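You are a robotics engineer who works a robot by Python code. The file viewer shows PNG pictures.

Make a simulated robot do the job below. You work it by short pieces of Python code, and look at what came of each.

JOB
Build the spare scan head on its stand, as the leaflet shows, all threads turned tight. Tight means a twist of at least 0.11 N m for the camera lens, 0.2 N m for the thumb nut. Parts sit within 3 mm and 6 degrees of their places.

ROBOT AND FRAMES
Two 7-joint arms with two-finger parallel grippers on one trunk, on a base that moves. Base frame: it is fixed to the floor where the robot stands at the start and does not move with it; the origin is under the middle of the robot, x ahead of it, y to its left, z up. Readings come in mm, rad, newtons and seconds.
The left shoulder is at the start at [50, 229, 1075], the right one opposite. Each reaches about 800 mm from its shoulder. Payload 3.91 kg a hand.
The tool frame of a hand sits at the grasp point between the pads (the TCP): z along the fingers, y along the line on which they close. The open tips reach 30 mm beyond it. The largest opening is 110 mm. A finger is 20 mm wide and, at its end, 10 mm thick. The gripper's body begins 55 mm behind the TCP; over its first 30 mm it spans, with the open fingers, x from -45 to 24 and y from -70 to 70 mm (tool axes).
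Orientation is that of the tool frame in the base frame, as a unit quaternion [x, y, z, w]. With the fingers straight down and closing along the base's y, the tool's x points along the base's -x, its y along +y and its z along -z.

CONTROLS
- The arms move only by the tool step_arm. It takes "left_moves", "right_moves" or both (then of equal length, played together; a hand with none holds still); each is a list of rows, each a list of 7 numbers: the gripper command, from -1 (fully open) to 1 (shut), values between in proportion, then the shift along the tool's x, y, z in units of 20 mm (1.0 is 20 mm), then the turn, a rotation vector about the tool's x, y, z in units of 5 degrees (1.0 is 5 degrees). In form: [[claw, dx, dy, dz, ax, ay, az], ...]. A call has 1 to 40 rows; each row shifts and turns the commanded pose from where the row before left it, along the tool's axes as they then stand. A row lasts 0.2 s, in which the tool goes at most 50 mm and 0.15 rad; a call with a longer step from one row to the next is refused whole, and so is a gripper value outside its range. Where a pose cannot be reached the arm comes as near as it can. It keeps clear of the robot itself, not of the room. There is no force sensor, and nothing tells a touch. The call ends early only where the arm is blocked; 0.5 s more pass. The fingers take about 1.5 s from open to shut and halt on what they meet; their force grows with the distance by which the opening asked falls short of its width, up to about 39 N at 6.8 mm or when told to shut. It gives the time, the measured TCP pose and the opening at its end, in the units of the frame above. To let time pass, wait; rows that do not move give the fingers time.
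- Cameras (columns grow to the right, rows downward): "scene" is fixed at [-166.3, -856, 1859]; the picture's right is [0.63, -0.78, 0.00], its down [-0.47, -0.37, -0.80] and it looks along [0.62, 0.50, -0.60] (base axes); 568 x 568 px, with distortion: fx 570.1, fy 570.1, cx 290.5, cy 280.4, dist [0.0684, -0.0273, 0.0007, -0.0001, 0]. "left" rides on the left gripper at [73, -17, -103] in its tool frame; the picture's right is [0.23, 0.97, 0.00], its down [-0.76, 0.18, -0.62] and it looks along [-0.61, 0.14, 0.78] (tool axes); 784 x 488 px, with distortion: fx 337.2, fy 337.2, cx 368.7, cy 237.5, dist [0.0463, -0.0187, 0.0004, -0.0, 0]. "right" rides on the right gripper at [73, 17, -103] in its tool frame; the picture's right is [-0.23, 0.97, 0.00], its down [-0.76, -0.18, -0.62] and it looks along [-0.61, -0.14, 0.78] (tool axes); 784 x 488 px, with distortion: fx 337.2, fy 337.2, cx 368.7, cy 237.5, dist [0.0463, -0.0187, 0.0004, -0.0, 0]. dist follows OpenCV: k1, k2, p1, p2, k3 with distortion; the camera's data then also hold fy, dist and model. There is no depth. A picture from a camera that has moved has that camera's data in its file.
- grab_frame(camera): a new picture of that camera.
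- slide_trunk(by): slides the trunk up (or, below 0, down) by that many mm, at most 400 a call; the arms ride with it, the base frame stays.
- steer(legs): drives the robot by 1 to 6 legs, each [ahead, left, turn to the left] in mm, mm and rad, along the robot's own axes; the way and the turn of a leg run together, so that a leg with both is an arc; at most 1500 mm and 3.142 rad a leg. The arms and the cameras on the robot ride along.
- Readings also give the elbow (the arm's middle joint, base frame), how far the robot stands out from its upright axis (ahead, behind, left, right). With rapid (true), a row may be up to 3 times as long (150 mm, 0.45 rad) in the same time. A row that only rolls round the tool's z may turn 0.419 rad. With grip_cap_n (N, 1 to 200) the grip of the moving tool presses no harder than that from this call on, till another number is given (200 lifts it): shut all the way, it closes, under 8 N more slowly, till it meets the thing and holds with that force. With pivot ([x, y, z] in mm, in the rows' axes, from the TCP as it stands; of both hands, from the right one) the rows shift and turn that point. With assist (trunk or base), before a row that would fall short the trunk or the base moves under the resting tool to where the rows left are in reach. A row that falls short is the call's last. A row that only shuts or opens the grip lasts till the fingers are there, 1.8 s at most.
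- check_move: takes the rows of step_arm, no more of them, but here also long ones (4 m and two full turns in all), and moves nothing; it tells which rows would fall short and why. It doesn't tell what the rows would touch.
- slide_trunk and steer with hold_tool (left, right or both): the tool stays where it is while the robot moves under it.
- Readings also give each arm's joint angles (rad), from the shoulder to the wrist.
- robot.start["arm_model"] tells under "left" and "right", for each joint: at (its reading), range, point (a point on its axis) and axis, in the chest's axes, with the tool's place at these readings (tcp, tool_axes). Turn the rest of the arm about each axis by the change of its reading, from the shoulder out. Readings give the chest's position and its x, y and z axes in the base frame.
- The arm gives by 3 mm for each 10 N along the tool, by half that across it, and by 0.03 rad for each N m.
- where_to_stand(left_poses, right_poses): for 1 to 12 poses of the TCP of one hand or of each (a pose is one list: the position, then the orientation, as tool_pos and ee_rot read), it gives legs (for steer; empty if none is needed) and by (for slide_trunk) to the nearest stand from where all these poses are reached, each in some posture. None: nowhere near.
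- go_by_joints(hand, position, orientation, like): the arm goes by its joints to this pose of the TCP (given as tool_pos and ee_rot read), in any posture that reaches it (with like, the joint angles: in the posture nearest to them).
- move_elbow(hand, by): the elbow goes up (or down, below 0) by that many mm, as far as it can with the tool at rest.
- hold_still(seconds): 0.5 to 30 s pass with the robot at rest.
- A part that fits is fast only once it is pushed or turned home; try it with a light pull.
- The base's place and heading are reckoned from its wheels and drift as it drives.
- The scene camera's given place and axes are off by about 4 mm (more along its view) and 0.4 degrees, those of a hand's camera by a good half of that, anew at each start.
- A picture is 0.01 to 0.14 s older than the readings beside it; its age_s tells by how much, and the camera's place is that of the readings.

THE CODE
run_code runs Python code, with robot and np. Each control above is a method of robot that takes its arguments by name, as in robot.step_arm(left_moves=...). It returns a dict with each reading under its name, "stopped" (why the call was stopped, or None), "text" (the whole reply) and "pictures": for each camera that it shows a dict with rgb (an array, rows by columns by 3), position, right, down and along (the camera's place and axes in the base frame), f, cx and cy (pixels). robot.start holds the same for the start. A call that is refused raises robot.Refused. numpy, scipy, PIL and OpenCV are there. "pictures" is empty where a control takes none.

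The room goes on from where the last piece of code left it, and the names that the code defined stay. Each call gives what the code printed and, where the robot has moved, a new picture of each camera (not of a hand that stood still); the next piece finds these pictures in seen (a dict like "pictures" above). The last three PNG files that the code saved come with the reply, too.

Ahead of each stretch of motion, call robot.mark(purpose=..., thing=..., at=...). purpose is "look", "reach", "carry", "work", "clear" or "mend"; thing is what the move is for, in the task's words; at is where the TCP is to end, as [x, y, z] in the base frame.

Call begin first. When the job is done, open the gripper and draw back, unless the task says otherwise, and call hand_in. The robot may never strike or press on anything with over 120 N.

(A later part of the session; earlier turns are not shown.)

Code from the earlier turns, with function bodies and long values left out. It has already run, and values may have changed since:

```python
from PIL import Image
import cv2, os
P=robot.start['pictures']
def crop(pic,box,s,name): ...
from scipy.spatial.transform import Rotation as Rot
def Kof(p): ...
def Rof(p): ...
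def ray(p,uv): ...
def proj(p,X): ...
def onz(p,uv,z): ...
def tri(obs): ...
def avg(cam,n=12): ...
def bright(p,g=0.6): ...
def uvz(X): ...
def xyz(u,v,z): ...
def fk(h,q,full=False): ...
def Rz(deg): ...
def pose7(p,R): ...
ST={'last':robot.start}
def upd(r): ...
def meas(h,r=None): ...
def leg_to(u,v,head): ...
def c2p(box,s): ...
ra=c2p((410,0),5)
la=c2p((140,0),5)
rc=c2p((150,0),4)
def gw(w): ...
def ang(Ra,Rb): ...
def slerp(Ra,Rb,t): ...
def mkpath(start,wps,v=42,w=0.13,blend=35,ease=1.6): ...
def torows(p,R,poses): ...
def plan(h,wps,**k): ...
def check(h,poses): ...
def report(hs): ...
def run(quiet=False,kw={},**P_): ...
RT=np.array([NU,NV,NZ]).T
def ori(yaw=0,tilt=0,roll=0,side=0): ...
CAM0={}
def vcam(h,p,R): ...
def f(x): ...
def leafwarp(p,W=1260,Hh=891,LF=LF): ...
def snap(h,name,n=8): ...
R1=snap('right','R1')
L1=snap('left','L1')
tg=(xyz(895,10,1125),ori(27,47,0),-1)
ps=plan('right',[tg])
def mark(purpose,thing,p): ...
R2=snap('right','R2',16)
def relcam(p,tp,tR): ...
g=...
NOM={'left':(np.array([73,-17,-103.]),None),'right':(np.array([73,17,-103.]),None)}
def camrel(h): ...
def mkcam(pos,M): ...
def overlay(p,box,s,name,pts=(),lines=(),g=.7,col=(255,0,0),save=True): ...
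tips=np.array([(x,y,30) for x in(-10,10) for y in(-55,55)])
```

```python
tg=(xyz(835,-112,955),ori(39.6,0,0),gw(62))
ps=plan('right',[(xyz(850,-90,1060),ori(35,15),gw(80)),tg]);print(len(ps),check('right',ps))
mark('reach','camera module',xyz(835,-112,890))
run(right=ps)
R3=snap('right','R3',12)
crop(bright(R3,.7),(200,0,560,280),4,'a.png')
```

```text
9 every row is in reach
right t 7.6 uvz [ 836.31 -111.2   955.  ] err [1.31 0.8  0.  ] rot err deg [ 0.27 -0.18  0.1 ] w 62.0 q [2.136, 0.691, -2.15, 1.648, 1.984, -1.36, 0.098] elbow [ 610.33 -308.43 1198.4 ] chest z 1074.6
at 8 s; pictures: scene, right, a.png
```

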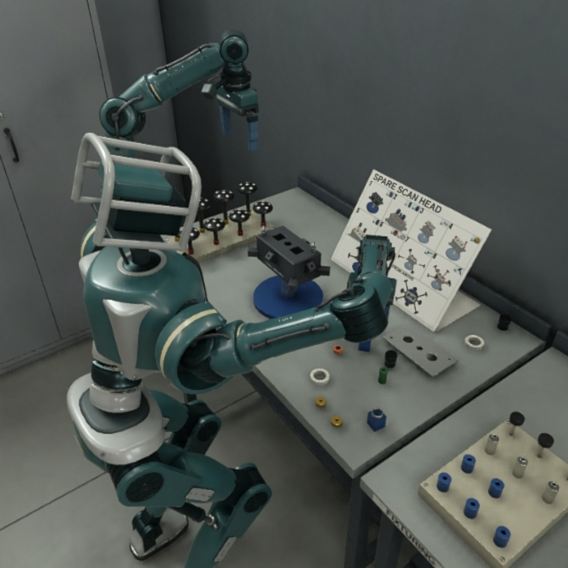

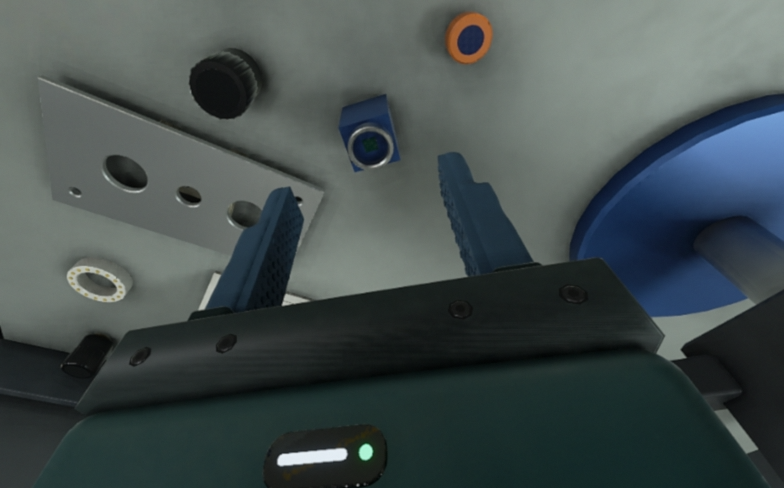

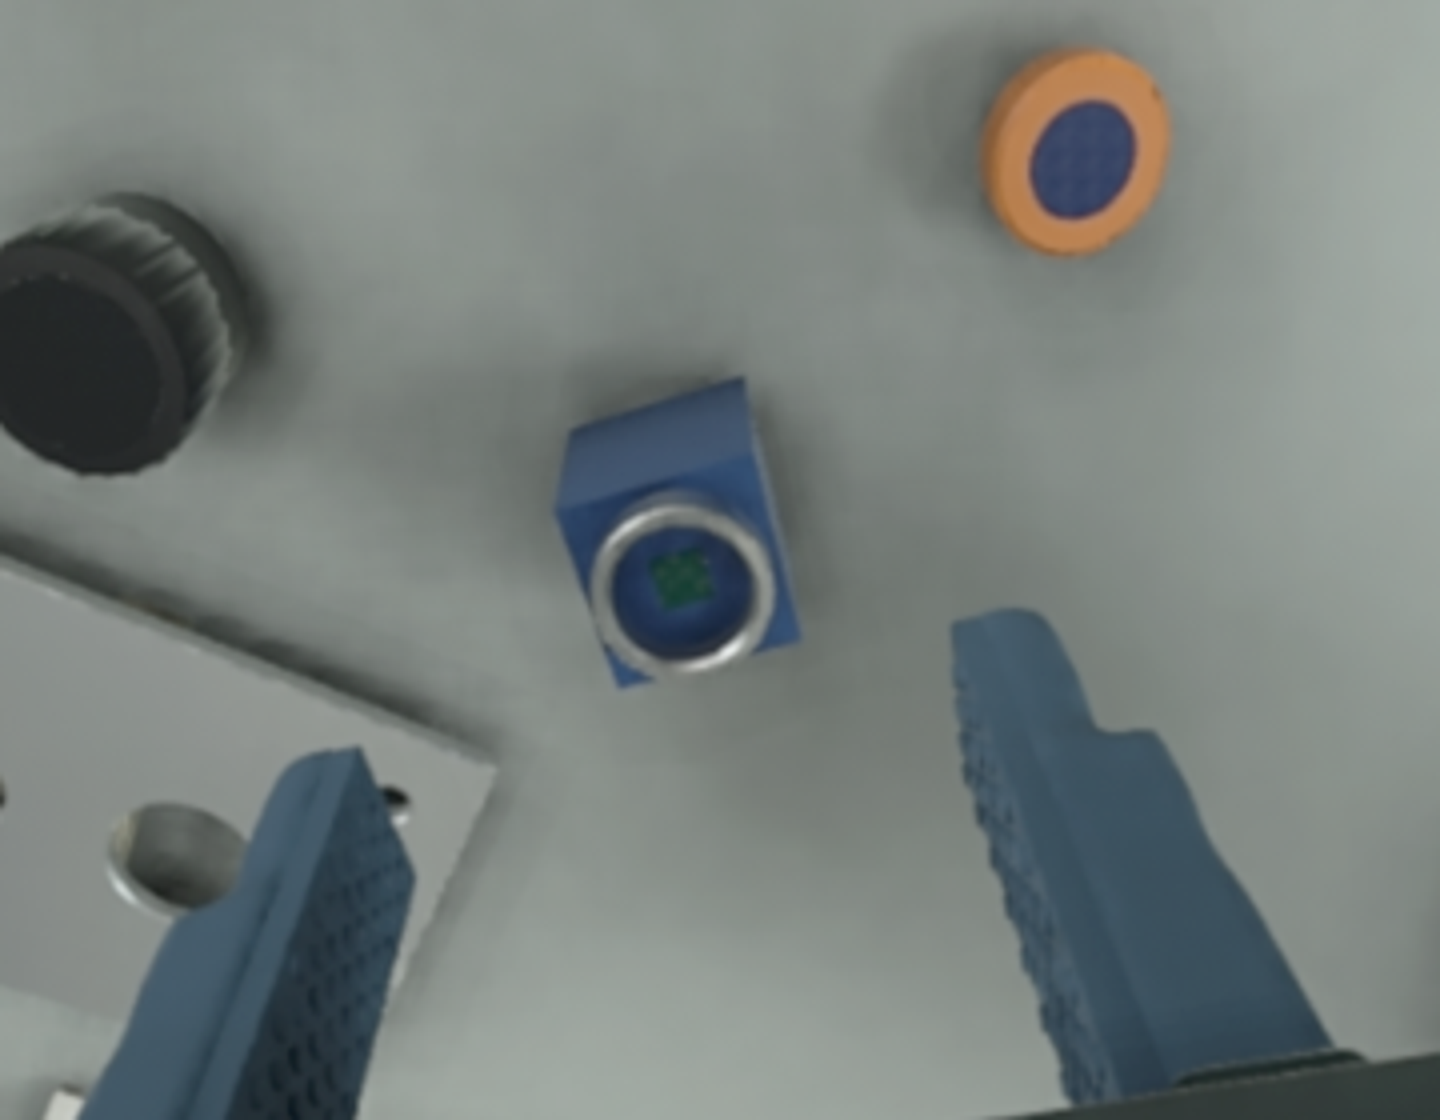

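```python
lib=r'''
from scipy.ndimage import map_coordinates
def rv(x): return cv2.Rodrigues(np.radians(np.array(x,float)))[0]
K1,K2,P1=0.0463,-0.0187,0.0004
def pj(Y):
    x=Y[:,0]/Y[:,2];y=Y[:,1]/Y[:,2];r2=x*x+y*y;k=1+K1*r2+K2*r2*r2
    return np.c_[337.2*(x*k+2*P1*x*y)+368.7,337.2*(y*k+P1*(r2+2*y*y))+237.5]
def toolprior(p):
    """tool pose in the odometry table frame, mean of the readings"""
    h=p['h']; fp,fR=fk(h,p['q']); cR=Rot.from_matrix(p['chest'][1]).as_matrix(); fp=p['chest'][0]+cR@fp; fR=Rot.from_matrix(cR@fR).as_matrix()
    kR=Rof(p)@NOM[h][1].T
    Rm=Rot.from_matrix([p['meas'][1],fR,kR]).mean().as_matrix(); kp=p['position']-Rm@NOM[h][0]
    p['est']=np.array([uvz(x) for x in (p['meas'][0],fp,kp,p['cmd'][0])]); p['estR']=[RT.T@x for x in (p['meas'][1],fR,kR,p['cmd'][1])]
    p['tp']=np.average(p['est'][:3],axis=0,weights=[1,1.5,1]); p['tR']=RT.T@Rm
    V.setdefault('d_'+p['name'],np.zeros(6)); PRI['d_'+p['name']]=(np.zeros(6),np.array([.5,.5,.5,.08,.08,.08]))
def st_apply(s,tp,tR):
    M=rv([0,0,s[2]]); c=np.array([790,160,0.]); return M@(tp-c)+c+np.array([s[0],s[1],0]),M@tR
def toolof(p,d,s):
    return st_apply(s,p['tp']+d[:3],rv(d[3:])@p['tR'])
def camof(p,he,d,s):
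    tp,tR=toolof(p,d,s); n=NOM[p['h']]
    return tp+tR@(n[0]+he[:3]),tR@rv(he[3:])@n[1]
def camnames(p): return ['he_'+p['h'],'d_'+p['name'],'st%d'%p['stand']]
def CAM(p): return mkcam(*camof(p,*[V[k] for k in camnames(p)]))
def TOOL(p): return toolof(p,*[V[k] for k in camnames(p)[1:]])
def CAMT(h):
    he=V['he_'+h];n=NOM[h]; return mkcam(n[0]+he[:3],rv(he[3:])@n[1])
def par(name,val,sig=None):
    V[name]=np.atleast_1d(np.array(val,float)); PRI[name]=(V[name].copy(),np.ones(len(V[name]))*(1e3 if sig is None else np.array(sig,float)))
def seg(A,B,n=10,t0=.1,t1=.9):
    A=np.array(A,float);B=np.array(B,float);t=np.linspace(t0,t1,n)[:,None]; return A+(B-A)*t,np.tile((B-A)/np.linalg.norm(B-A),(n,1))
def basis(ax):
    ax=np.array(ax,float);ax=ax/np.linalg.norm(ax); a=np.array([1.,0,0]) if abs(ax[0])<.8 else np.array([0,1.,0]); e1=a-ax*(a@ax);e1/=np.linalg.norm(e1); return e1,np.cross(ax,e1),ax
def circ(c,r,ax=(0,0,1),n=24,C=None,a0=0,a1=360):
    """angles count from the side facing the camera C, if given"""
    e1,e2,ax=basis(ax);c=np.array(c,float)
    if C is not None:
        e1=(C-c)-ax*((C-c)@ax);e1/=np.linalg.norm(e1);e2=np.cross(ax,e1)
    a=np.radians(a0+(a1-a0)*(np.arange(n)+.5)/n)[:,None]
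    return c+r*(np.cos(a)*e1+np.sin(a)*e2),-np.sin(a)*e1+np.cos(a)*e2
def sil(c,r,h0,h1,C,ax=(0,0,1),n=6,sides=(1,-1)):
    _,_,ax=basis(ax);c=np.array(c,float);d=(C-c)-ax*((C-c)@ax);D=np.linalg.norm(d);e1=d/D;e2=np.cross(ax,e1);ca=min(r/D,.999);sa=np.sqrt(1-ca*ca)
    return cat([seg(c+r*(ca*e1+s*sa*e2)+ax*h0,c+r*(ca*e1+s*sa*e2)+ax*h1,n,0,1) for s in sides])
def cat(L): return np.vstack([x[0] for x in L]),np.vstack([x[1] for x in L])
def xf(cur,p,R): return cur[0]@R.T+p,cur[1]@R.T
def gmask(p):
    if 'gm' in p: return p['gm']
    m=np.zeros((488,784),np.uint8);c=CAMT(p['h']);w=max(p['w'],0)/2
    for s in(1,-1):
        for (z0,z1,y1,x1) in((31,-10,12,10.5),(2,-45,22,12)):
            pts=proj(c,[(x,s*(w+y),z) for x in(-x1,x1) for y in(-.5,y1) for z in(z0,z1)])
            cv2.fillConvexPoly(m,cv2.convexHull(pts.astype(np.int32)),1)
    body=[(0,488),(70,410),(125,325),(600,254),(665,335),(784,488)] if p['h']=='right' else [(0,345),(85,246),(615,324),(680,420),(740,488),(0,488)]
    cv2.fillPoly(m,[np.array(body)],1); p['gm']=cv2.dilate(m,np.ones((5,5),np.uint8)); return p['gm']
class Obs:
    def __init__(s,p,names,fn,frame='w',uv=None,sig=.5,minc=2.5,usemask=True,occ=None,tag='',pol=0):
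        s.p=p;s.names=list(names);s.fn=fn;s.frame=frame;s.sig=sig;s.minc=minc;s.usemask=usemask;s.tag=tag;s.occ=occ;s.pol=pol
        s.pt=uv is not None; s.uv=None if uv is None else np.atleast_2d(np.array(uv,float))
        s.all=(camnames(p) if frame=='w' else ['he_'+p['h']])+s.names
    def cam(s,vals):
        if s.frame=='w': return camof(s.p,*vals[:3]),vals[3:]
        n=NOM[s.p['h']];he=vals[0]; return (n[0]+he[:3],rv(he[3:])@n[1]),vals[1:]
    def pix(s,vals,tan=False):
        (C,M),a=s.cam(vals); o=s.fn(C,*a)
        if s.pt: return pj((np.atleast_2d(o)-C)@M)
        uv=pj((o[0]-C)@M)
        if not tan: return uv
        t=pj((o[0]+.05*o[1]-C)@M)-uv; t/=np.linalg.norm(t,axis=1)[:,None]+1e-12
        return uv,t,((o[0]-C)@M)[:,2]
    def assoc(s,r):
        if s.pt: return
        uv,t,dep=s.pix([V[k] for k in s.all],True); n=np.c_[-t[:,1],t[:,0]]
        if 'f32' not in s.p: s.p['f32']=(255*(s.p['rgb']/255.)**.75).astype(np.float32)
        im=s.p['f32'];d=np.arange(-r-1,r+1.01,.25)
        Q=uv[:,None,None,:]+d[None,:,None,None]*n[:,None,None,:]+np.array([-1,0,1.])[None,None,:,None]*t[:,None,None,:]
        Qf=Q.reshape(len(uv),-1,2).astype(np.float32)
        pr=cv2.remap(im,Qf[...,0],Qf[...,1],cv2.INTER_CUBIC).reshape(len(uv),len(d),3,3).mean(2)
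        gv=pr[:,4:]-pr[:,:-4]; g=np.linalg.norm(gv,axis=2)/np.sqrt(3);dd=d[2:-2]
        if s.pol: g=g*(gv.sum(2)*s.pol>0)
        pk=np.zeros_like(g,bool);pk[:,1:-1]=(g[:,1:-1]>=g[:,:-2])&(g[:,1:-1]>g[:,2:])
        sc_=g*pk*np.exp(-.5*(dd/(r*.8))**2);j=np.clip(sc_.argmax(1),1,len(dd)-2);i=np.arange(len(uv))
        a,b,c=g[i,j-1],g[i,j],g[i,j+1];off=dd[j]+.25*np.clip(.5*(a-c)/(a-2*b+c-1e-9),-1,1)
        ok=(sc_.max(1)>0)&(b>s.minc)&(uv[:,0]>3)&(uv[:,0]<780)&(uv[:,1]>3)&(uv[:,1]<484)&(dep>20)
        ii=np.clip(uv.round().astype(int),0,[783,487])
        if s.usemask: ok&=gmask(s.p)[ii[:,1],ii[:,0]]==0
        if 'occ' in s.p and s.frame=='w': ok&=s.p['occ'][ii[:,1],ii[:,0]]==0
        if s.occ is not None: ok&=s.occ[ii[:,1],ii[:,0]]==0
        s.ok=ok;s.n=n;s.uv=uv+n*off[:,None]
    def res(s,vals):
        e=s.pix(vals)-s.uv
        return (e.ravel() if s.pt else (e*s.n).sum(1)[s.ok])/s.sig
def solve(obs,free=None,radii=(4,2.5,1.5,1.5),it=3,verbose=True,c=1.2,show=None):
    names=sorted({k for o in obs for k in o.all if free is None or k in free or (callable(free) and free(k))}) if not callable(free) else sorted({k for o in obs for k in o.all if free(k)})
    idx={};n=0
    for k in names: idx[k]=n;n+=len(V[k])
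    for r in radii:
        if r:
            for o in obs: o.assoc(r)
        for _ in range(it):
            A=np.zeros((n,n));g=np.zeros(n)
            for k in names:
                i=idx[k]+np.arange(len(V[k]));w=1/PRI[k][1]**2;A[i,i]+=w;g[i]+=w*(V[k]-PRI[k][0])
            for o in obs:
                vals=[V[k] for k in o.all];e=o.res(vals)
                if len(e)==0: continue
                cols=[];J=[]
                for a,k in enumerate(o.all):
                    if k not in idx: continue
                    for j in range(len(V[k])):
                        if PRI[k][1][j]<1e-4: continue
                        v2=list(vals);x=vals[a].copy();x[j]+=1e-3;v2[a]=x;J.append((o.res(v2)-e)/1e-3);cols.append(idx[k]+j)
                if not cols: continue
                J=np.array(J).T;cc=c*(3 if o.pt else max(1,(r or 1.5)/1.5));w=1/(1+(e/cc)**2)
                A[np.ix_(cols,cols)]+=J.T@(J*w[:,None]);g[cols]+=J.T@(w*e)
            dx=-np.linalg.solve(A,g)
            for k in names: V[k]=V[k]+dx[idx[k]:idx[k]+len(V[k])]
    Cv=np.sqrt(np.diag(np.linalg.inv(A)))
    for k in names: SD[k]=Cv[idx[k]:idx[k]+len(V[k])]
    if verbose:
        for k in (show or names):
            if k in idx: print(k,V[k],'+-',SD[k])
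        print('; '.join('%s/%s n%d %.2f'%(o.p['name'],o.tag,len(e),np.sqrt(np.mean(e**2))*o.sig if len(e) else 0) for o in obs for e in [o.res([V[k] for k in o.all])]) if len(obs)<25 else '')
def draw(p,obs,box,s,name,g=.7,save=True):
    im=overlay(p,box,s,name,g=g,save=False);T=lambda uv:tuple(map(int,(((np.array(uv)-box[:2]+.5)*s-.5)*16).round()))
    for o in obs:
        if o.p is not p: continue
        uv=o.pix([V[k] for k in o.all])
        for i,q in enumerate(uv):
            if np.abs(q).max()>3000: continue
            ok=o.pt or not hasattr(o,'ok') or o.ok[i]
            cv2.circle(im,T(q),22,(255,0,0) if ok else (255,0,255),-1,cv2.LINE_AA,4)
            if ok and o.uv is not None: cv2.circle(im,T(o.uv[i]),14,(0,255,0),-1,cv2.LINE_AA,4)
    if save: Image.fromarray(im).save(name)
    return im
'''
open('lib.py','w').write(lib);V={};PRI={};SD={};exec(lib)
for h in('left','right'): par('he_'+h,np.zeros(6),[2,2,2,.25,.25,.25])
par('st1',[0,0,0],1e-5)
for p in (R1,L1,R2,R3):
    toolprior(p);print(p['name'],p['tp'],'\n',p['est']-p['tp'],'\n',[np.degrees(Rot.from_matrix(x@p['tR'].T).as_rotvec()) for x in p['estR']])
a=np.hstack([overlay(R2,(235,185,275,235),12,'',g=.55,save=False),overlay(R2,(475,135,515,185),12,'',g=.55,save=False)])
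b=np.hstack([overlay(R3,(270,178,310,228),12,'',g=.55,save=False),overlay(R3,(425,140,465,190),12,'',g=.55,save=False)])
Image.fromarray(np.vstack([a,b])).save('a.png')
crop(bright(R3,.7),(20,20,340,320),4,'b.png')
```

```text
R1 [ 679.01  -10.17 1307.61] 
 [[ 0.07 -0.1   0.29]
 [ 0.17  0.21 -0.67]
 [-0.32 -0.22  0.72]
 [ 0.07 -0.1   0.29]] 
 [array([0.01, 0.06, 0.11]), array([-0.04,  0.05, -0.04]), array([ 0.04, -0.12, -0.08]), array([0.01, 0.06, 0.11])]
L1 [ 726.25  277.54 1318.01] 
 [[ 0.27 -0.36 -0.01]
 [ 0.17  0.69 -0.37]
 [-0.53 -0.68  0.56]
 [ 0.27 -0.36 -0.01]] 
 [array([-0.05, -0.03,  0.08]), array([ 0.01,  0.04, -0.12]), array([ 0.04, -0.02,  0.04]), array([-0.05, -0.03,  0.08])]
R2 [ 894.45   10.06 1124.98] 
 [[-1.62 -0.93  0.12]
 [ 0.13  0.53 -0.62]
 [ 1.42  0.13  0.82]
 [ 0.55 -0.06  0.02]] 
 [array([-0.  , -0.06, -0.12]), array([-0.02,  0.  ,  0.08]), array([0.02, 0.06, 0.04]), array([-0.17, -0.13,  0.19])]
R3 [ 836.08 -111.61  955.01] 
 [[ 0.23  0.42 -0.01]
 [-0.58  0.44 -0.41]
 [ 0.63 -1.07  0.63]
 [-1.08 -0.39 -0.01]] 
 [array([0.01, 0.03, 0.09]), array([-0.06,  0.05,  0.05]), array([ 0.05, -0.08, -0.14]), array([0.11, 0.34, 0.19])]
at 8 s; pictures: a.png, b.png
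```

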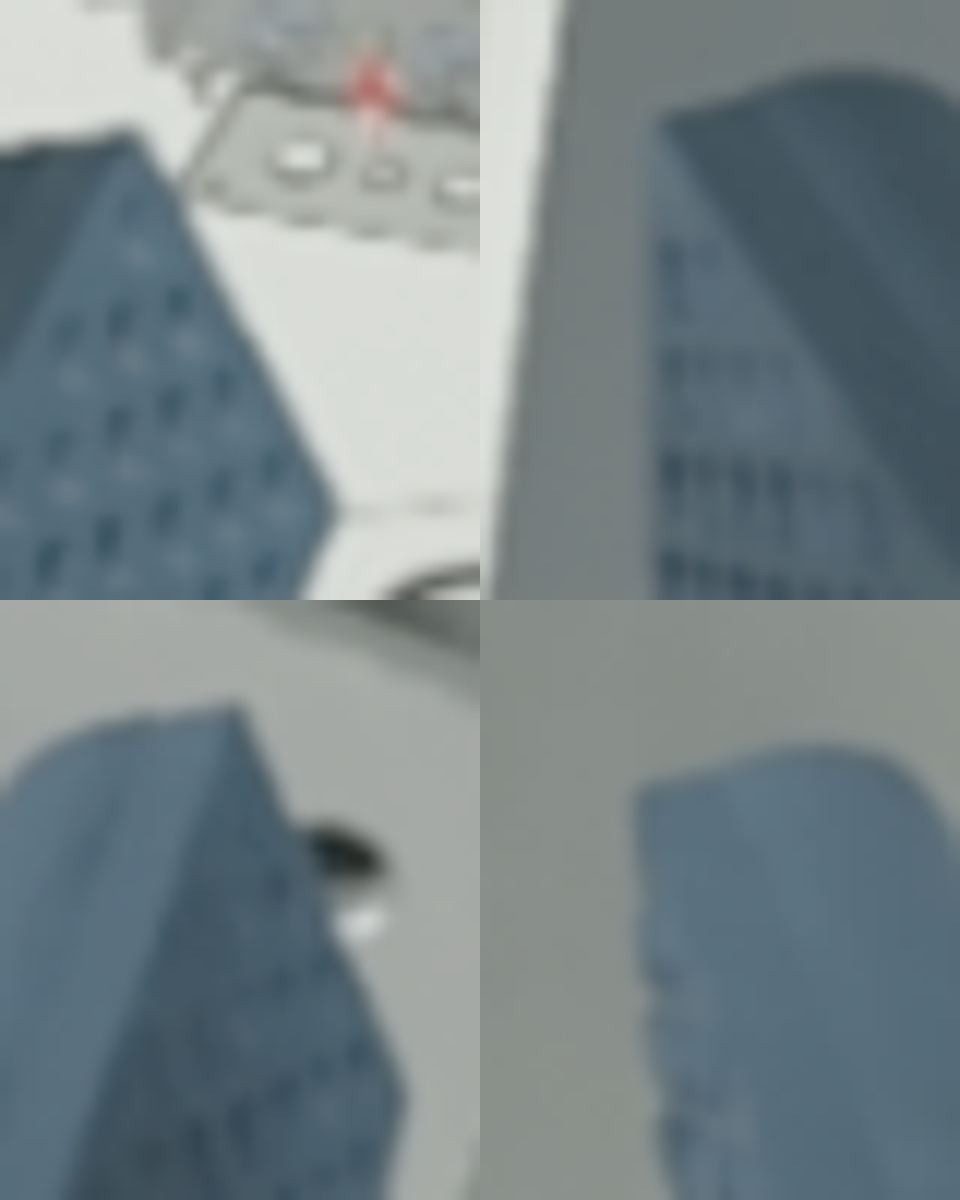

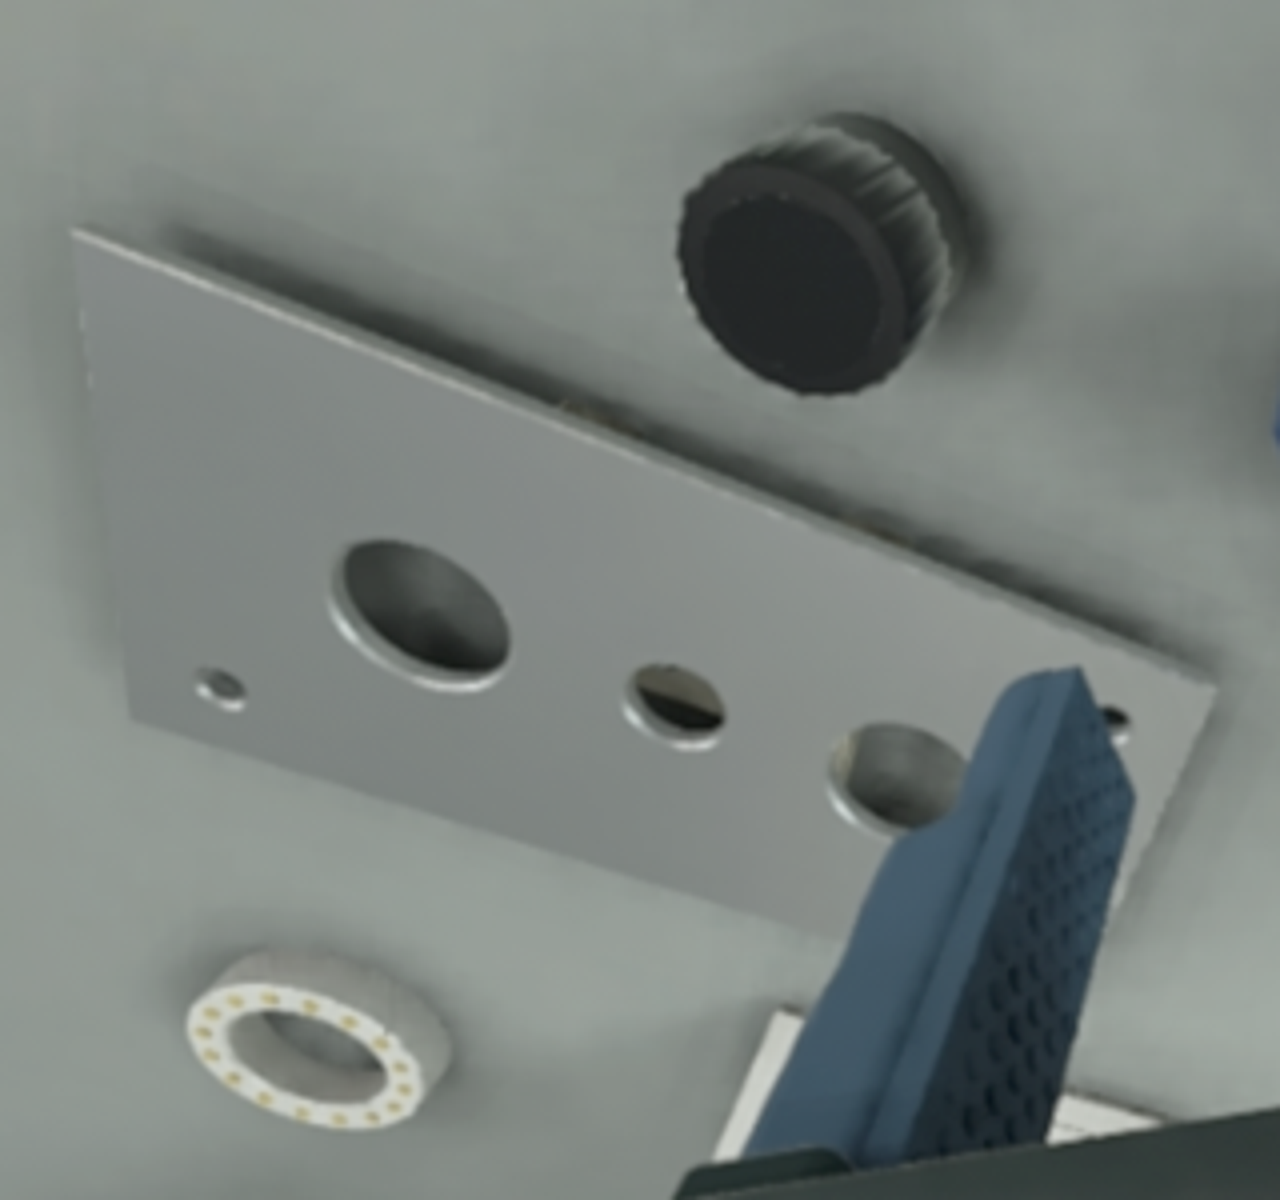

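```python
lib2=r'''
def pose6(x): return np.array(x[:3]),rv(x[3:6])
def boxedges(C,hx,hy,z0,z1,n=8,bottom=True,top=True,vert=True,t0=.12,t1=.88,Cfix=None):
    """C: camera in the box's frame"""
    C=C if Cfix is None else Cfix
    L=[];cs=[(-hx,-hy),(hx,-hy),(hx,hy),(-hx,hy)];vis=[C[1]<-hy,C[0]>hx,C[1]>hy,C[0]<-hx]
    for i in range(4):
        a,b=cs[i],cs[(i+1)%4]
        if top: L.append(seg((*a,z1),(*b,z1),n,t0,t1))
        if bottom and vis[i]: L.append(seg((*a,z0),(*b,z0),n,t0,t1))
        if vert and (vis[i]!=vis[i-1]): L.append(seg((*a,z0),(*a,z1),n,t0,t1))
    return cat(L)
def shift(cur,d): return cur[0]+np.array(d,float),cur[1]
def camC(p,frame='w'): return (CAM(p) if frame=='w' else CAMT(p['h']))['position']
def hubobs(p,parts=('out','pockL','pockR','round'),sig=.4):
    def fn(C,hp,hd):
        c,R=pose6(hp);L=[]
        if 'out' in parts: L.append(boxedges(C,hd[0]/2,hd[1]/2,0,0,14,False,True,False,.08,.92))
        for k,s in(('pockL',1),('pockR',-1)):
            if k in parts: L.append(shift(boxedges(C,hd[2]/2,hd[2]/2,0,0,7,False,True,False),(0,s*hd[3],0)))
        if 'round' in parts: L.append(circ((0,0,0),hd[4]/2,n=20))
        return xf(cat(L),c,R)
    return Obs(p,['hub','hubd'],fn,tag='hub',sig=sig)
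def camboxobs(p,name,frame='w',sig=.4,bottom=True,top=True,ring=True,**k):
    c,R=pose6(V[name]);Cl=R.T@(camC(p,frame)-c)
    def fn(C,x,d):
        c,R=pose6(x);L=[boxedges(None,d[0]/2,d[0]/2,0,d[1],8,bottom,False,True,Cfix=Cl)]
        if top:
            h=d[0]/2;cs=[(-h,-h),(h,-h),(h,h),(-h,h)];vis=[Cl[1]<-h,Cl[0]>h,Cl[1]>h,Cl[0]<-h]
            for i in range(4):
                a,b=cs[i],cs[(i+1)%4]
                L+=[seg((*a,d[1]),(*b,d[1]),3,.05,.16),seg((*a,d[1]),(*b,d[1]),3,.84,.95)]
        if ring: L+=[circ((0,0,d[2]),d[3]/2,n=20),circ((0,0,d[2]),d[4]/2,n=8,C=R.T@(C-c),a0=-70,a1=70)]
        return xf(cat(L),c,R)
    return Obs(p,[name,'camd'],fn,frame=frame,tag=name,sig=sig,**k)
def plateobs(p,name='plate',frame='w',sig=.4,**k):
    c,R=pose6(V[name]);Cl=R.T@(camC(p,frame)-c)
    def fn(C,x,d):
        c,R=pose6(x);L=[];hx,hy=d[0]/2,d[1]/2;cs=[(-hx,-hy),(hx,-hy),(hx,hy),(-hx,hy)];vis=[Cl[1]<-hy,Cl[0]>hx,Cl[1]>hy,Cl[0]<-hx]
        for i in range(4):
            z=-d[5] if vis[i] else 0; L.append(seg((*cs[i],z),(*cs[(i+1)%4],z),14,.05,.95))
        for y,r in((d[2],d[3]/2),(-d[2],d[3]/2),(0,d[4]/2)):
            L+=[circ((0,y,0),r,n=8,C=Cl,a0=-75,a1=75),circ((0,y,-d[5]),r,n=6,C=Cl,a0=120,a1=240)]
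        return xf(cat(L),c,R)
    return Obs(p,[name,'plated'],fn,frame=frame,tag=name,sig=sig,**k)
def ptobs(p,name,uv,sig=.6):
    if name not in V: raise KeyError(name)
    return Obs(p,[name],lambda C,x:x,uv=uv,sig=sig,tag=name)
def tipobs(p,lst,sig=.6):
    w=p['w']/2
    return Obs(p,['tip'],lambda C,t:np.array([(sx*t[0],sy*(w+t[1]),t[2]) for sx,sy,_ in lst]),frame='t',uv=[x[2] for x in lst],sig=sig,tag='tips')
'''
open('lib2.py','w').write(lib2);exec(lib2)
par('tip',[9.7,0,30],[.7,.4,.4])
TIPS=[tipobs(R2,[(1,-1,(245.6,195.4)),(-1,-1,(262.6,227.5)),(1,1,(489.1,144.5)),(-1,1,(489.6,184.8))]),
 tipobs(R3,[(1,-1,(289.5,186.1)),(-1,-1,(303.5,219.0)),(1,1,(437.3,155.6))]),
 tipobs(L1,[(1,-1,(233.3,135.9)),(-1,-1,(234.5,176.8)),(1,1,(489.6,191.4)),(-1,1,(471.6,224.5))])]
par('hub',[792,160,1030,0,0,0],[50,50,50,.05,.05,5]);par('hubd',[90,170,30,40,20],2)
par('cam1',[835,-112,846,0,0,39.6],[50,50,50,.01,.01,10]);par('camd',[29,30,36,26,22],[2,10,10,3,3])
par('plate',[935,-205,860,0,0,0],[50,50,50,.1,.1,10]);par('plated',[90,170,40,30,18,3],[3,3,2,3,3,1])
a3=c2p((200,0),4);b3=c2p((20,20),4)
def objpts(p,name,dn,f,uv,sig=.7): return Obs(p,[name,dn],lambda C,x,d:np.array(f(d))@rv(x[3:]).T+x[:3],uv=uv,sig=sig,tag=name+'pts')
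I=[objpts(R1,'hub','hubd',lambda d:[(-d[0]/2,-d[1]/2,0),(-d[0]/2,d[1]/2,0),(d[0]/2,d[1]/2,0),(d[0]/2,-d[1]/2,0),(0,0,0),(-d[2]/2,d[3]+d[2]/2,0),(d[2]/2,d[3]-d[2]/2,0)],[ra(250,555),ra(1073,348),ra(990,745),ra(268,895),ra(631,654),ra(898,535),ra(739,690)]),
 objpts(L1,'hub','hubd',lambda d:[(-d[0]/2,-d[1]/2,0),(-d[0]/2,d[1]/2,0),(d[0]/2,d[1]/2,0),(0,0,0),(-d[2]/2,d[3]+d[2]/2,0),(d[2]/2,d[3]-d[2]/2,0)],[la(133,135),la(975,358),la(928,735),la(571,469),la(831,460),la(682,565)]),
 objpts(R3,'cam1','camd',lambda d:[(-d[0]/2,-d[0]/2,0),(-d[0]/2,d[0]/2,0),(-d[0]/2,-d[0]/2,d[1]),(d[0]/2,-d[0]/2,d[1]),(d[0]/2,d[0]/2,d[1]),(0,0,d[2])],[a3(570,431),a3(745,376),a3(555,510),a3(619,690),a3(802,640),a3(684,590)]),
 objpts(R1,'cam1','camd',lambda d:[(-d[0]/2,d[0]/2,0),(d[0]/2,d[0]/2,0),(-d[0]/2,-d[0]/2,d[1]),(d[0]/2,-d[0]/2,d[1]),(0,0,d[2])],[rc(722,556),rc(777,594),rc(682,635),rc(738,671),rc(724,634)]),
 objpts(R3,'plate','plated',lambda d:[(-d[0]/2,-d[1]/2,0),(-d[0]/2,d[1]/2,0),(d[0]/2,-d[1]/2,0),(0,0,0),(0,-d[2],0)],[b3(72,235),b3(1216,690),b3(128,718),b3(674,707),b3(419,616)]),
 objpts(R1,'plate','plated',lambda d:[(-d[0]/2,-d[1]/2,0),(-d[0]/2,d[1]/2,0),(d[0]/2,d[1]/2,0),(0,0,0),(0,-d[2],0)],[rc(406,796),rc(747,722),rc(797,873),rc(605,834),rc(530,850)]),
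 objpts(L1,'plate','plated',lambda d:[(-d[0]/2,d[1]/2,0),(d[0]/2,d[1]/2,0),(0,0,0),(0,d[2],0)],[(93.5,78.5),(107,134),(40,96.5),(68,102)],1.5)]
par('orangeP',[770,-86,860]);par('ring2P',[1072,-264,858])
I+=[ptobs(R1,'orangeP',rc(743,445)),ptobs(R3,'orangeP',a3(1083,160)),ptobs(R1,'ring2P',rc(591,1046)),ptobs(R3,'ring2P',b3(304,1056)),ptobs(L1,'ring2P',(31.5,164),1.5)]
solve(TIPS+I,radii=(0,0),it=4)
E=[hubobs(R1),hubobs(L1),camboxobs(R1,'cam1'),camboxobs(R3,'cam1'),camboxobs(L1,'cam1'),plateobs(R1),plateobs(R3),plateobs(L1)]
BASE=TIPS+I[7:11]
solve(BASE+E,radii=(2.5,1.5,1.5))
draw(R3,E,(20,20,430,270),3.5,'a.png');draw(L1,E,(0,0,370,170),4,'b.png');draw(R1,E,(240,30,640,250),3.6,'c.png');
```

```text
cam1 [ 834.56 -109.94  841.72   -0.     -0.     42.81] +- [0.99 0.64 2.52 0.01 0.01 0.54]
camd [28.72 32.78 37.18 26.   22.  ] +- [0.4  1.21 1.35 3.   3.  ]
d_L1 [ 0.07  0.09  0.06  0.01 -0.02  0.01] +- [0.47 0.49 0.49 0.08 0.08 0.08]
d_R1 [ 0.14 -0.07  0.04 -0.01 -0.03  0.03] +- [0.47 0.48 0.48 0.07 0.07 0.07]
d_R3 [-0.22 -0.02 -0.1   0.01  0.02 -0.02] +- [0.47 0.48 0.49 0.08 0.08 0.08]
he_left [ 0.96  1.69  1.08 -0.04 -0.13 -0.26] +- [0.56 0.42 0.81 0.13 0.15 0.11]
he_right [ 4.94  2.22 -2.63 -0.03 -0.08 -0.12] +- [0.55 0.42 0.84 0.12 0.12 0.1 ]
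hub [ 790.55  164.44 1025.79   -0.     -0.      0.64] +- [0.91 0.63 1.59 0.05 0.05 0.21]
hubd [ 87.97 168.21  29.88  39.95  20.  ] +- [0.69 0.74 0.52 0.45 2.  ]
orangeP [767.9  -84.37 853.94] +- [0.72 0.83 2.38]
plate [ 935.87 -203.84  853.14   -0.01   -0.02    0.94] +- [1.49 0.87 1.96 0.1  0.1  0.24]
plated [ 88.79 170.5   40.39  30.    18.     3.  ] +- [0.88 1.28 0.48 3.   3.   1.  ]
ring2P [1073.25 -264.54  847.14] +- [3.57 1.8  2.95]
st1 [0. 0. 0.] +- [0. 0. 0.]
tip [ 9.59  0.63 30.06] +- [0.11 0.29 0.39]
R2/tips n8 0.65; R3/tips n6 3.22; L1/tips n8 0.25; R1/hubpts n14 0.50; L1/hubpts n12 0.59; R3/cam1pts n12 0.21; R1/cam1pts n10 0.49; R3/platepts n10 0.28; R1/platepts n10 0.32; L1/platepts n8 0.79; R1/orangeP n2 0.01; R3/orangeP n2 0.00; R1/ring2P n2 0.10; R3/ring2P n2 0.02; L1/ring2P n2 0.40
cam1 [ 835.43 -109.48  838.65   -0.      0.     42.83] +- [0.67 0.48 1.12 0.01 0.01 0.21]
camd [28.76 34.53 39.27 25.19 24.57] +- [0.09 0.33 0.36 0.15 0.25]
d_L1 [ 0.22 -0.09  0.1   0.02 -0.01 -0.01] +- [0.44 0.47 0.46 0.07 0.08 0.07]
d_R1 [-0.16 -0.23  0.16 -0.02 -0.03  0.09] +- [0.41 0.44 0.44 0.07 0.07 0.06]
d_R3 [-0.05  0.32 -0.26  0.03  0.02 -0.08] +- [0.45 0.45 0.48 0.07 0.07 0.07]
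he_left [ 0.77  1.67  1.19 -0.08 -0.09 -0.21] +- [0.52 0.34 0.79 0.1  0.12 0.1 ]
he_right [ 4.94  1.86 -2.44 -0.12 -0.11 -0.19] +- [0.51 0.33 0.82 0.08 0.1  0.09]
hub [ 789.95  164.54 1026.62   -0.02    0.01    0.76] +- [0.62 0.4  1.07 0.05 0.05 0.12]
hubd [ 90.32 168.48  29.55  39.97  20.17] +- [0.26 0.38 0.11 0.11 0.16]
orangeP [768.14 -83.82 853.53] +- [0.69 0.75 2.19]
plate [ 934.94 -202.88  853.73    0.     -0.01    0.83] +- [0.83 0.63 1.18 0.09 0.09 0.13]
plated [ 89.31 169.84  39.83  26.4   15.92   0.66] +- [0.4  0.5  0.14 0.29 0.28 0.37]
ring2P [1075.16 -264.48  845.24] +- [4.48 1.99 3.48]
st1 [0. 0. 0.] +- [0. 0. 0.]
tip [ 9.58  0.56 30.05] +- [0.11 0.29 0.39]
R2/tips n8 0.67; R3/tips n6 3.24; L1/tips n8 0.30; R1/orangeP n2 0.01; R3/orangeP n2 0.00; R1/ring2P n2 0.24; R3/ring2P n2 0.08; R1/hub n101 0.56; L1/hub n121 0.42; R1/cam1 n84 0.50; R3/cam1 n83 0.63; L1/cam1 n84 0.53; R1/plate n79 0.48; R3/plate n67 0.32; L1/plate n66 0.51
at 8 s; pictures: a.png, b.png, c.png
```

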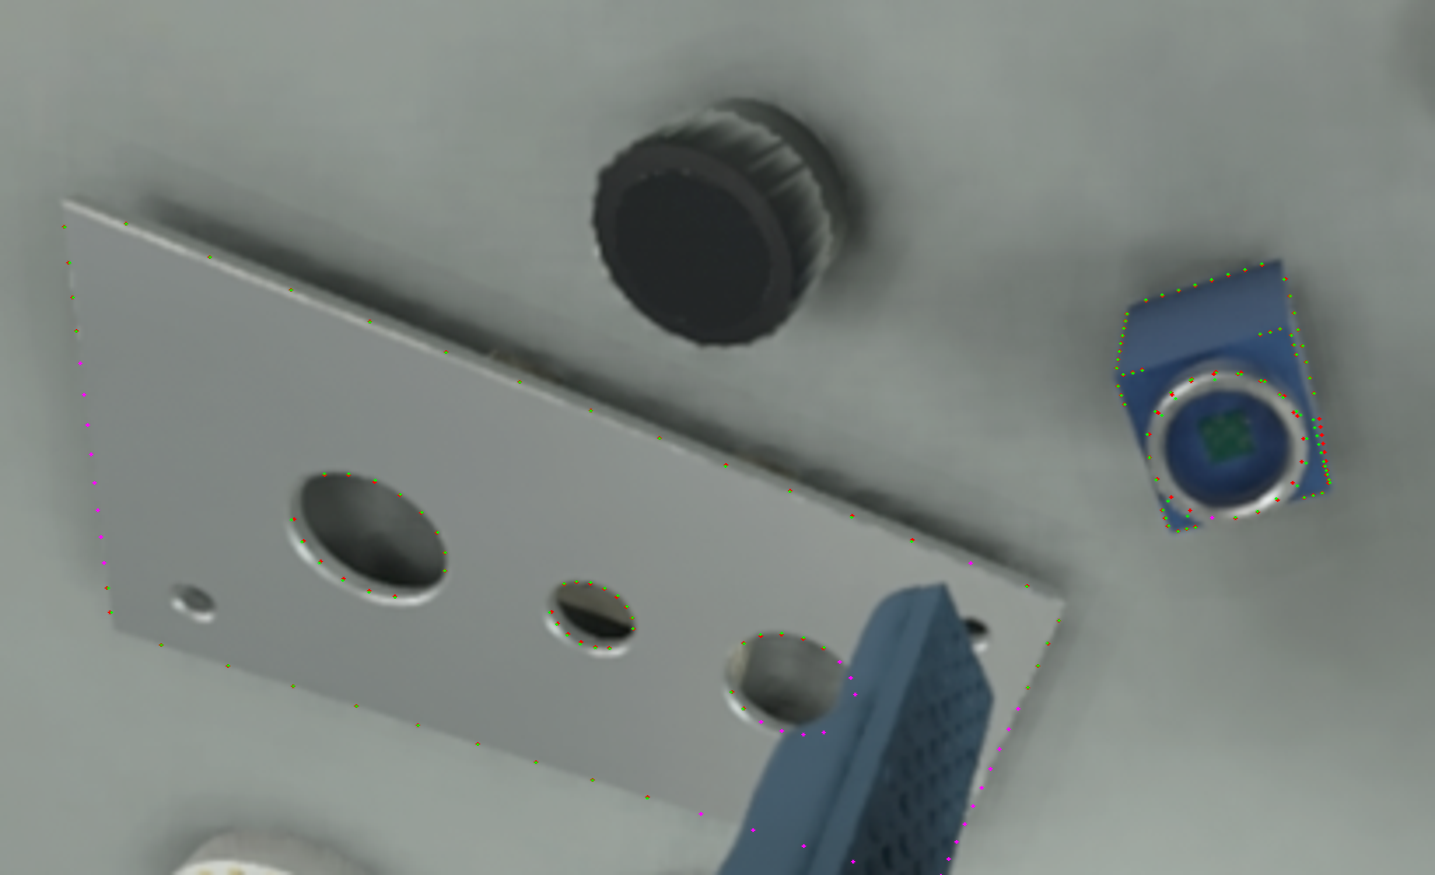

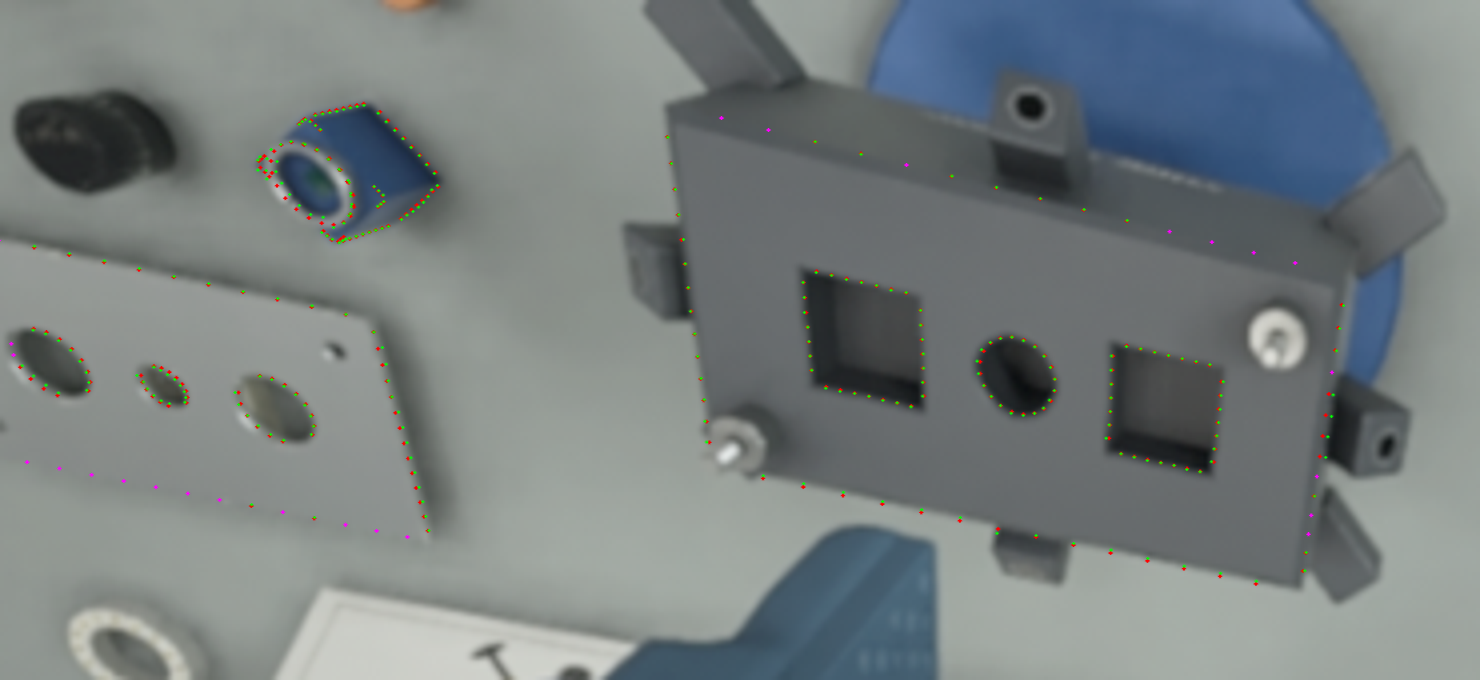

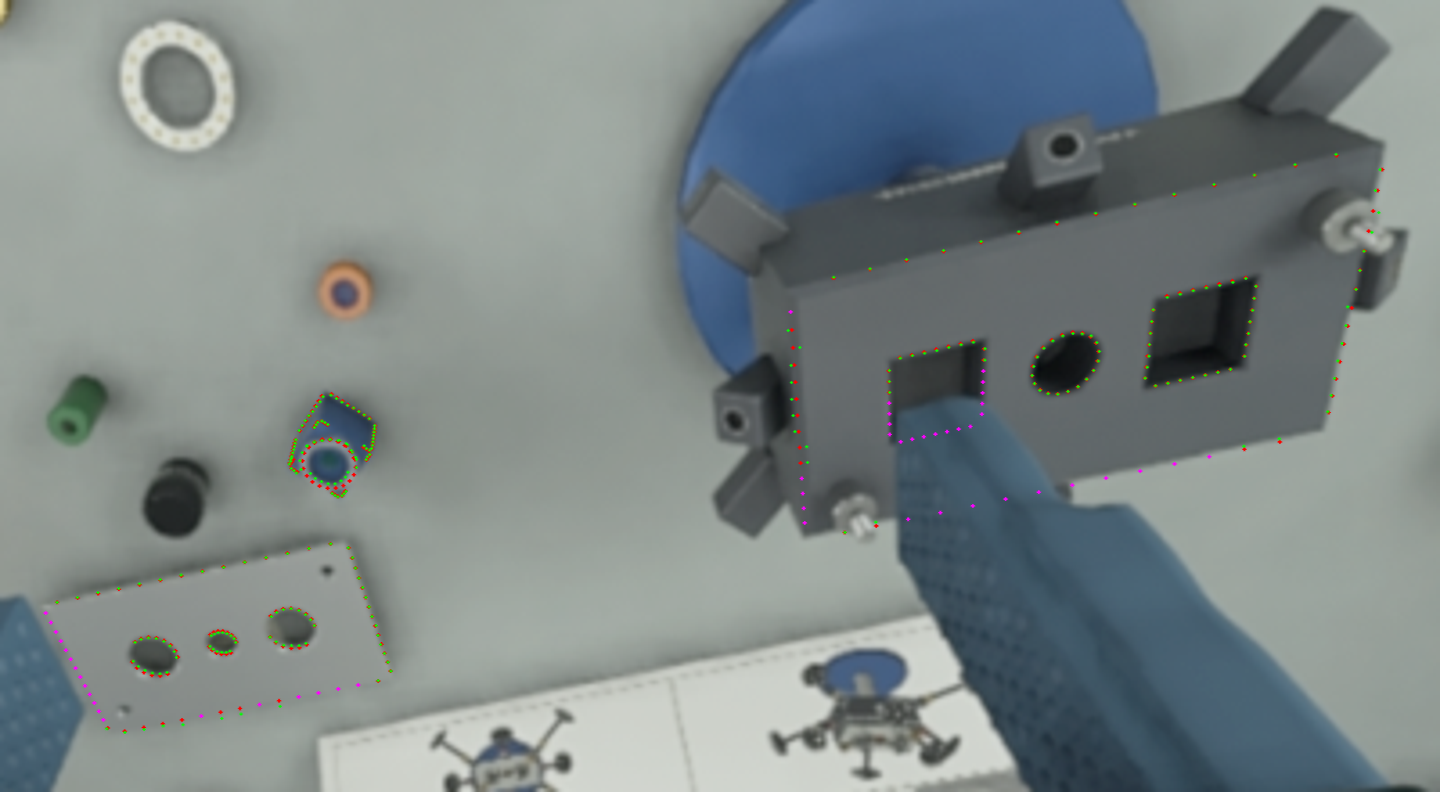

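```python
for o in TIPS:
    print(o.p['name'],o.p['w'],(o.pix([V[k] for k in o.all])-o.uv).tolist())
    c=CAMT(o.p['h'])
    print([onz(c,q,30) for q in o.uv])
print(R3['w'],ST['last']['text'])
crop(bright(R3,.5),(170,130,560,330),3.6,'a.png');crop(bright(R2,.5),(170,130,560,330),3.6,'b.png')
```

```text
R2 110.1 [[-1.207334733726185, 0.16071708659845285], [-0.8942961163640462, 0.20438656812456202], [0.5787536723977382, -0.004462343918390843], [0.08790346746036448, -0.9778393651084798]]
[array([  9.56, -55.  ,  30.  ]), array([ -9.53, -55.1 ,  30.  ]), array([ 9.66, 55.36, 30.  ]), array([-10.06,  55.56,  30.  ])]
R3 62.0 [[4.032490278135924, -0.5362656528131993], [4.089063483193684, -0.03856720602644259], [-5.33859699053869, 1.1669926139785218]]
[array([  9.75, -33.43,  30.  ]), array([ -9.13, -33.5 ,  30.  ]), array([ 9.62, 33.84, 30.  ])]
L1 110.1 [[0.23875651190274993, -0.2227827277303902], [-0.13841615700690113, 0.5937113064353525], [-0.028250907076312615, -0.46742677879819894], [0.07187929589770192, -0.05685812643343979]]
[array([  9.49, -55.69,  30.  ]), array([ -9.24, -55.53,  30.  ]), array([ 9.39, 55.7 , 30.  ]), array([-9.59, 55.56, 30.  ])]
62.0 t: 7.6
left_tool_pos: [774.4, 71.3, 1318.2]
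left_ee_rot: [0.134, 0.991, -0.001, 0.001]
left_width: 110.1
left_joint angles: [2.871, 0.246, -2.416, 1.051, 2.742, -2.011, 0.506]
left_elbow: [580.0, 247.4, 1361.3]
right_tool_pos: [775.6, -332.0, 955.0]
right_ee_rot: [-0.207, 0.978, -0.002, 0.002]
right_width: 62.0
right_joint angles: [2.136, 0.691, -2.15, 1.648, 1.984, -1.36, 0.098]
right_elbow: [504.9, -461.2, 1198.4]
right joints allow a turn about the tool's z of: [2.967, -3.142]
trunk travel left (down, up): [-295.0, 208.0]
robot x, y, heading: [361.2, 6.2, -0.272]
stands out: [543.0, 295.0, 364.0, 488.0]
chest position: [362.7, 10.3, 1074.6]
chest axes: [[0.963, -0.2695, 0.0], [0.2695, 0.963, 0.0001], [-0.0001, -0.0001, 1.0]]
at 8 s; pictures: a.png, b.png
```

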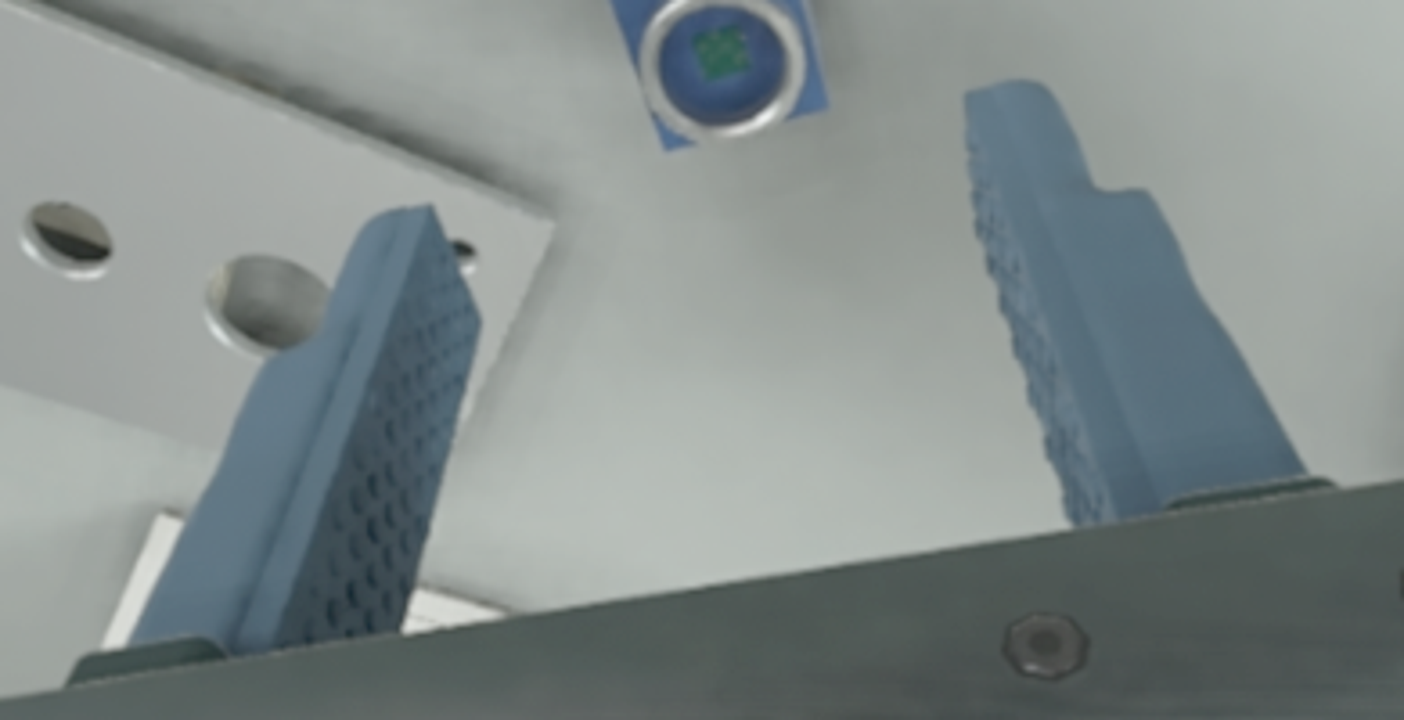

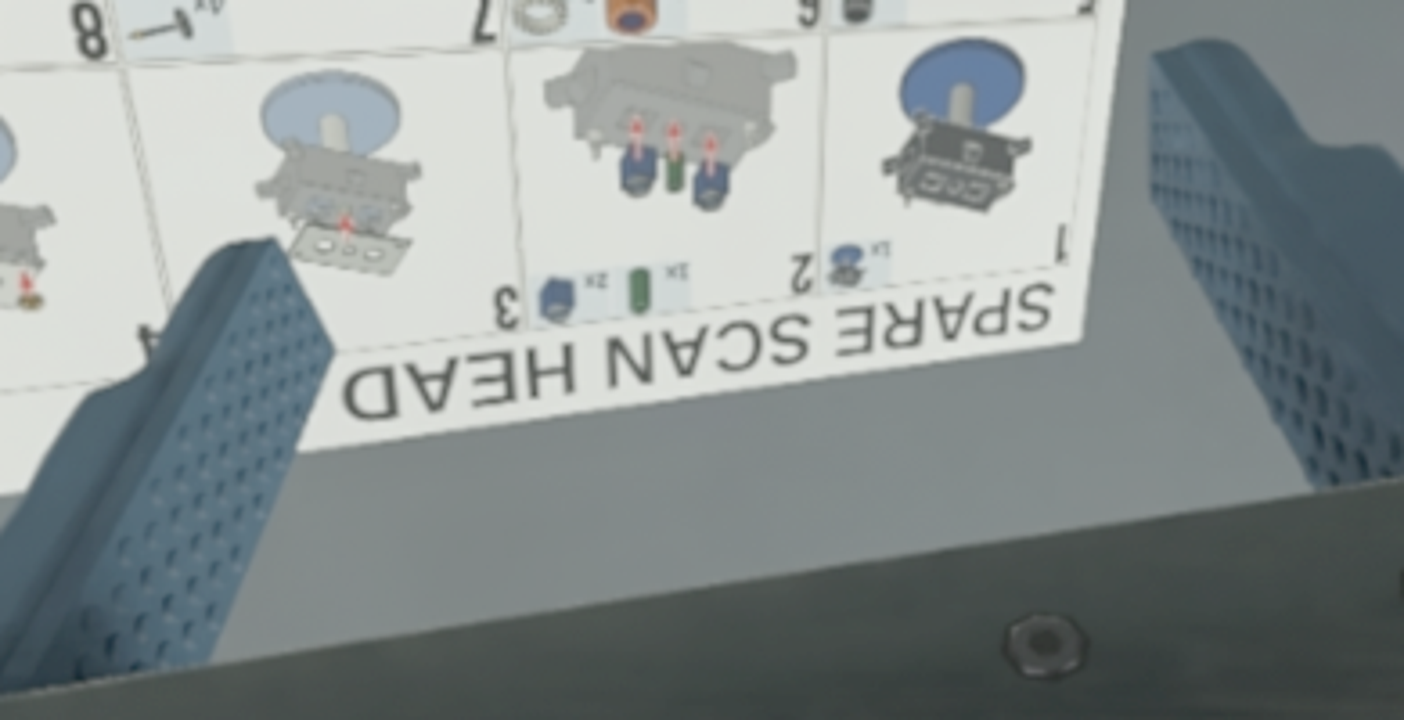

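```python
g=avg('right',8);print(g['age_s'],g['position'],R3['position'],R3['age_s'])
d=np.abs(g['rgb'].astype(int)-R3['rgb']);print(d.mean(),d.max())
Image.fromarray(np.clip(d*8,0,255).astype(np.uint8)).save('a.png')
```

```text
0.118 [ 701.4 -347.1 1058.3] [ 701.4 -347.1 1058.3] 0.118
1.9823859359317497 7
at 8 s; pictures: a.png
```

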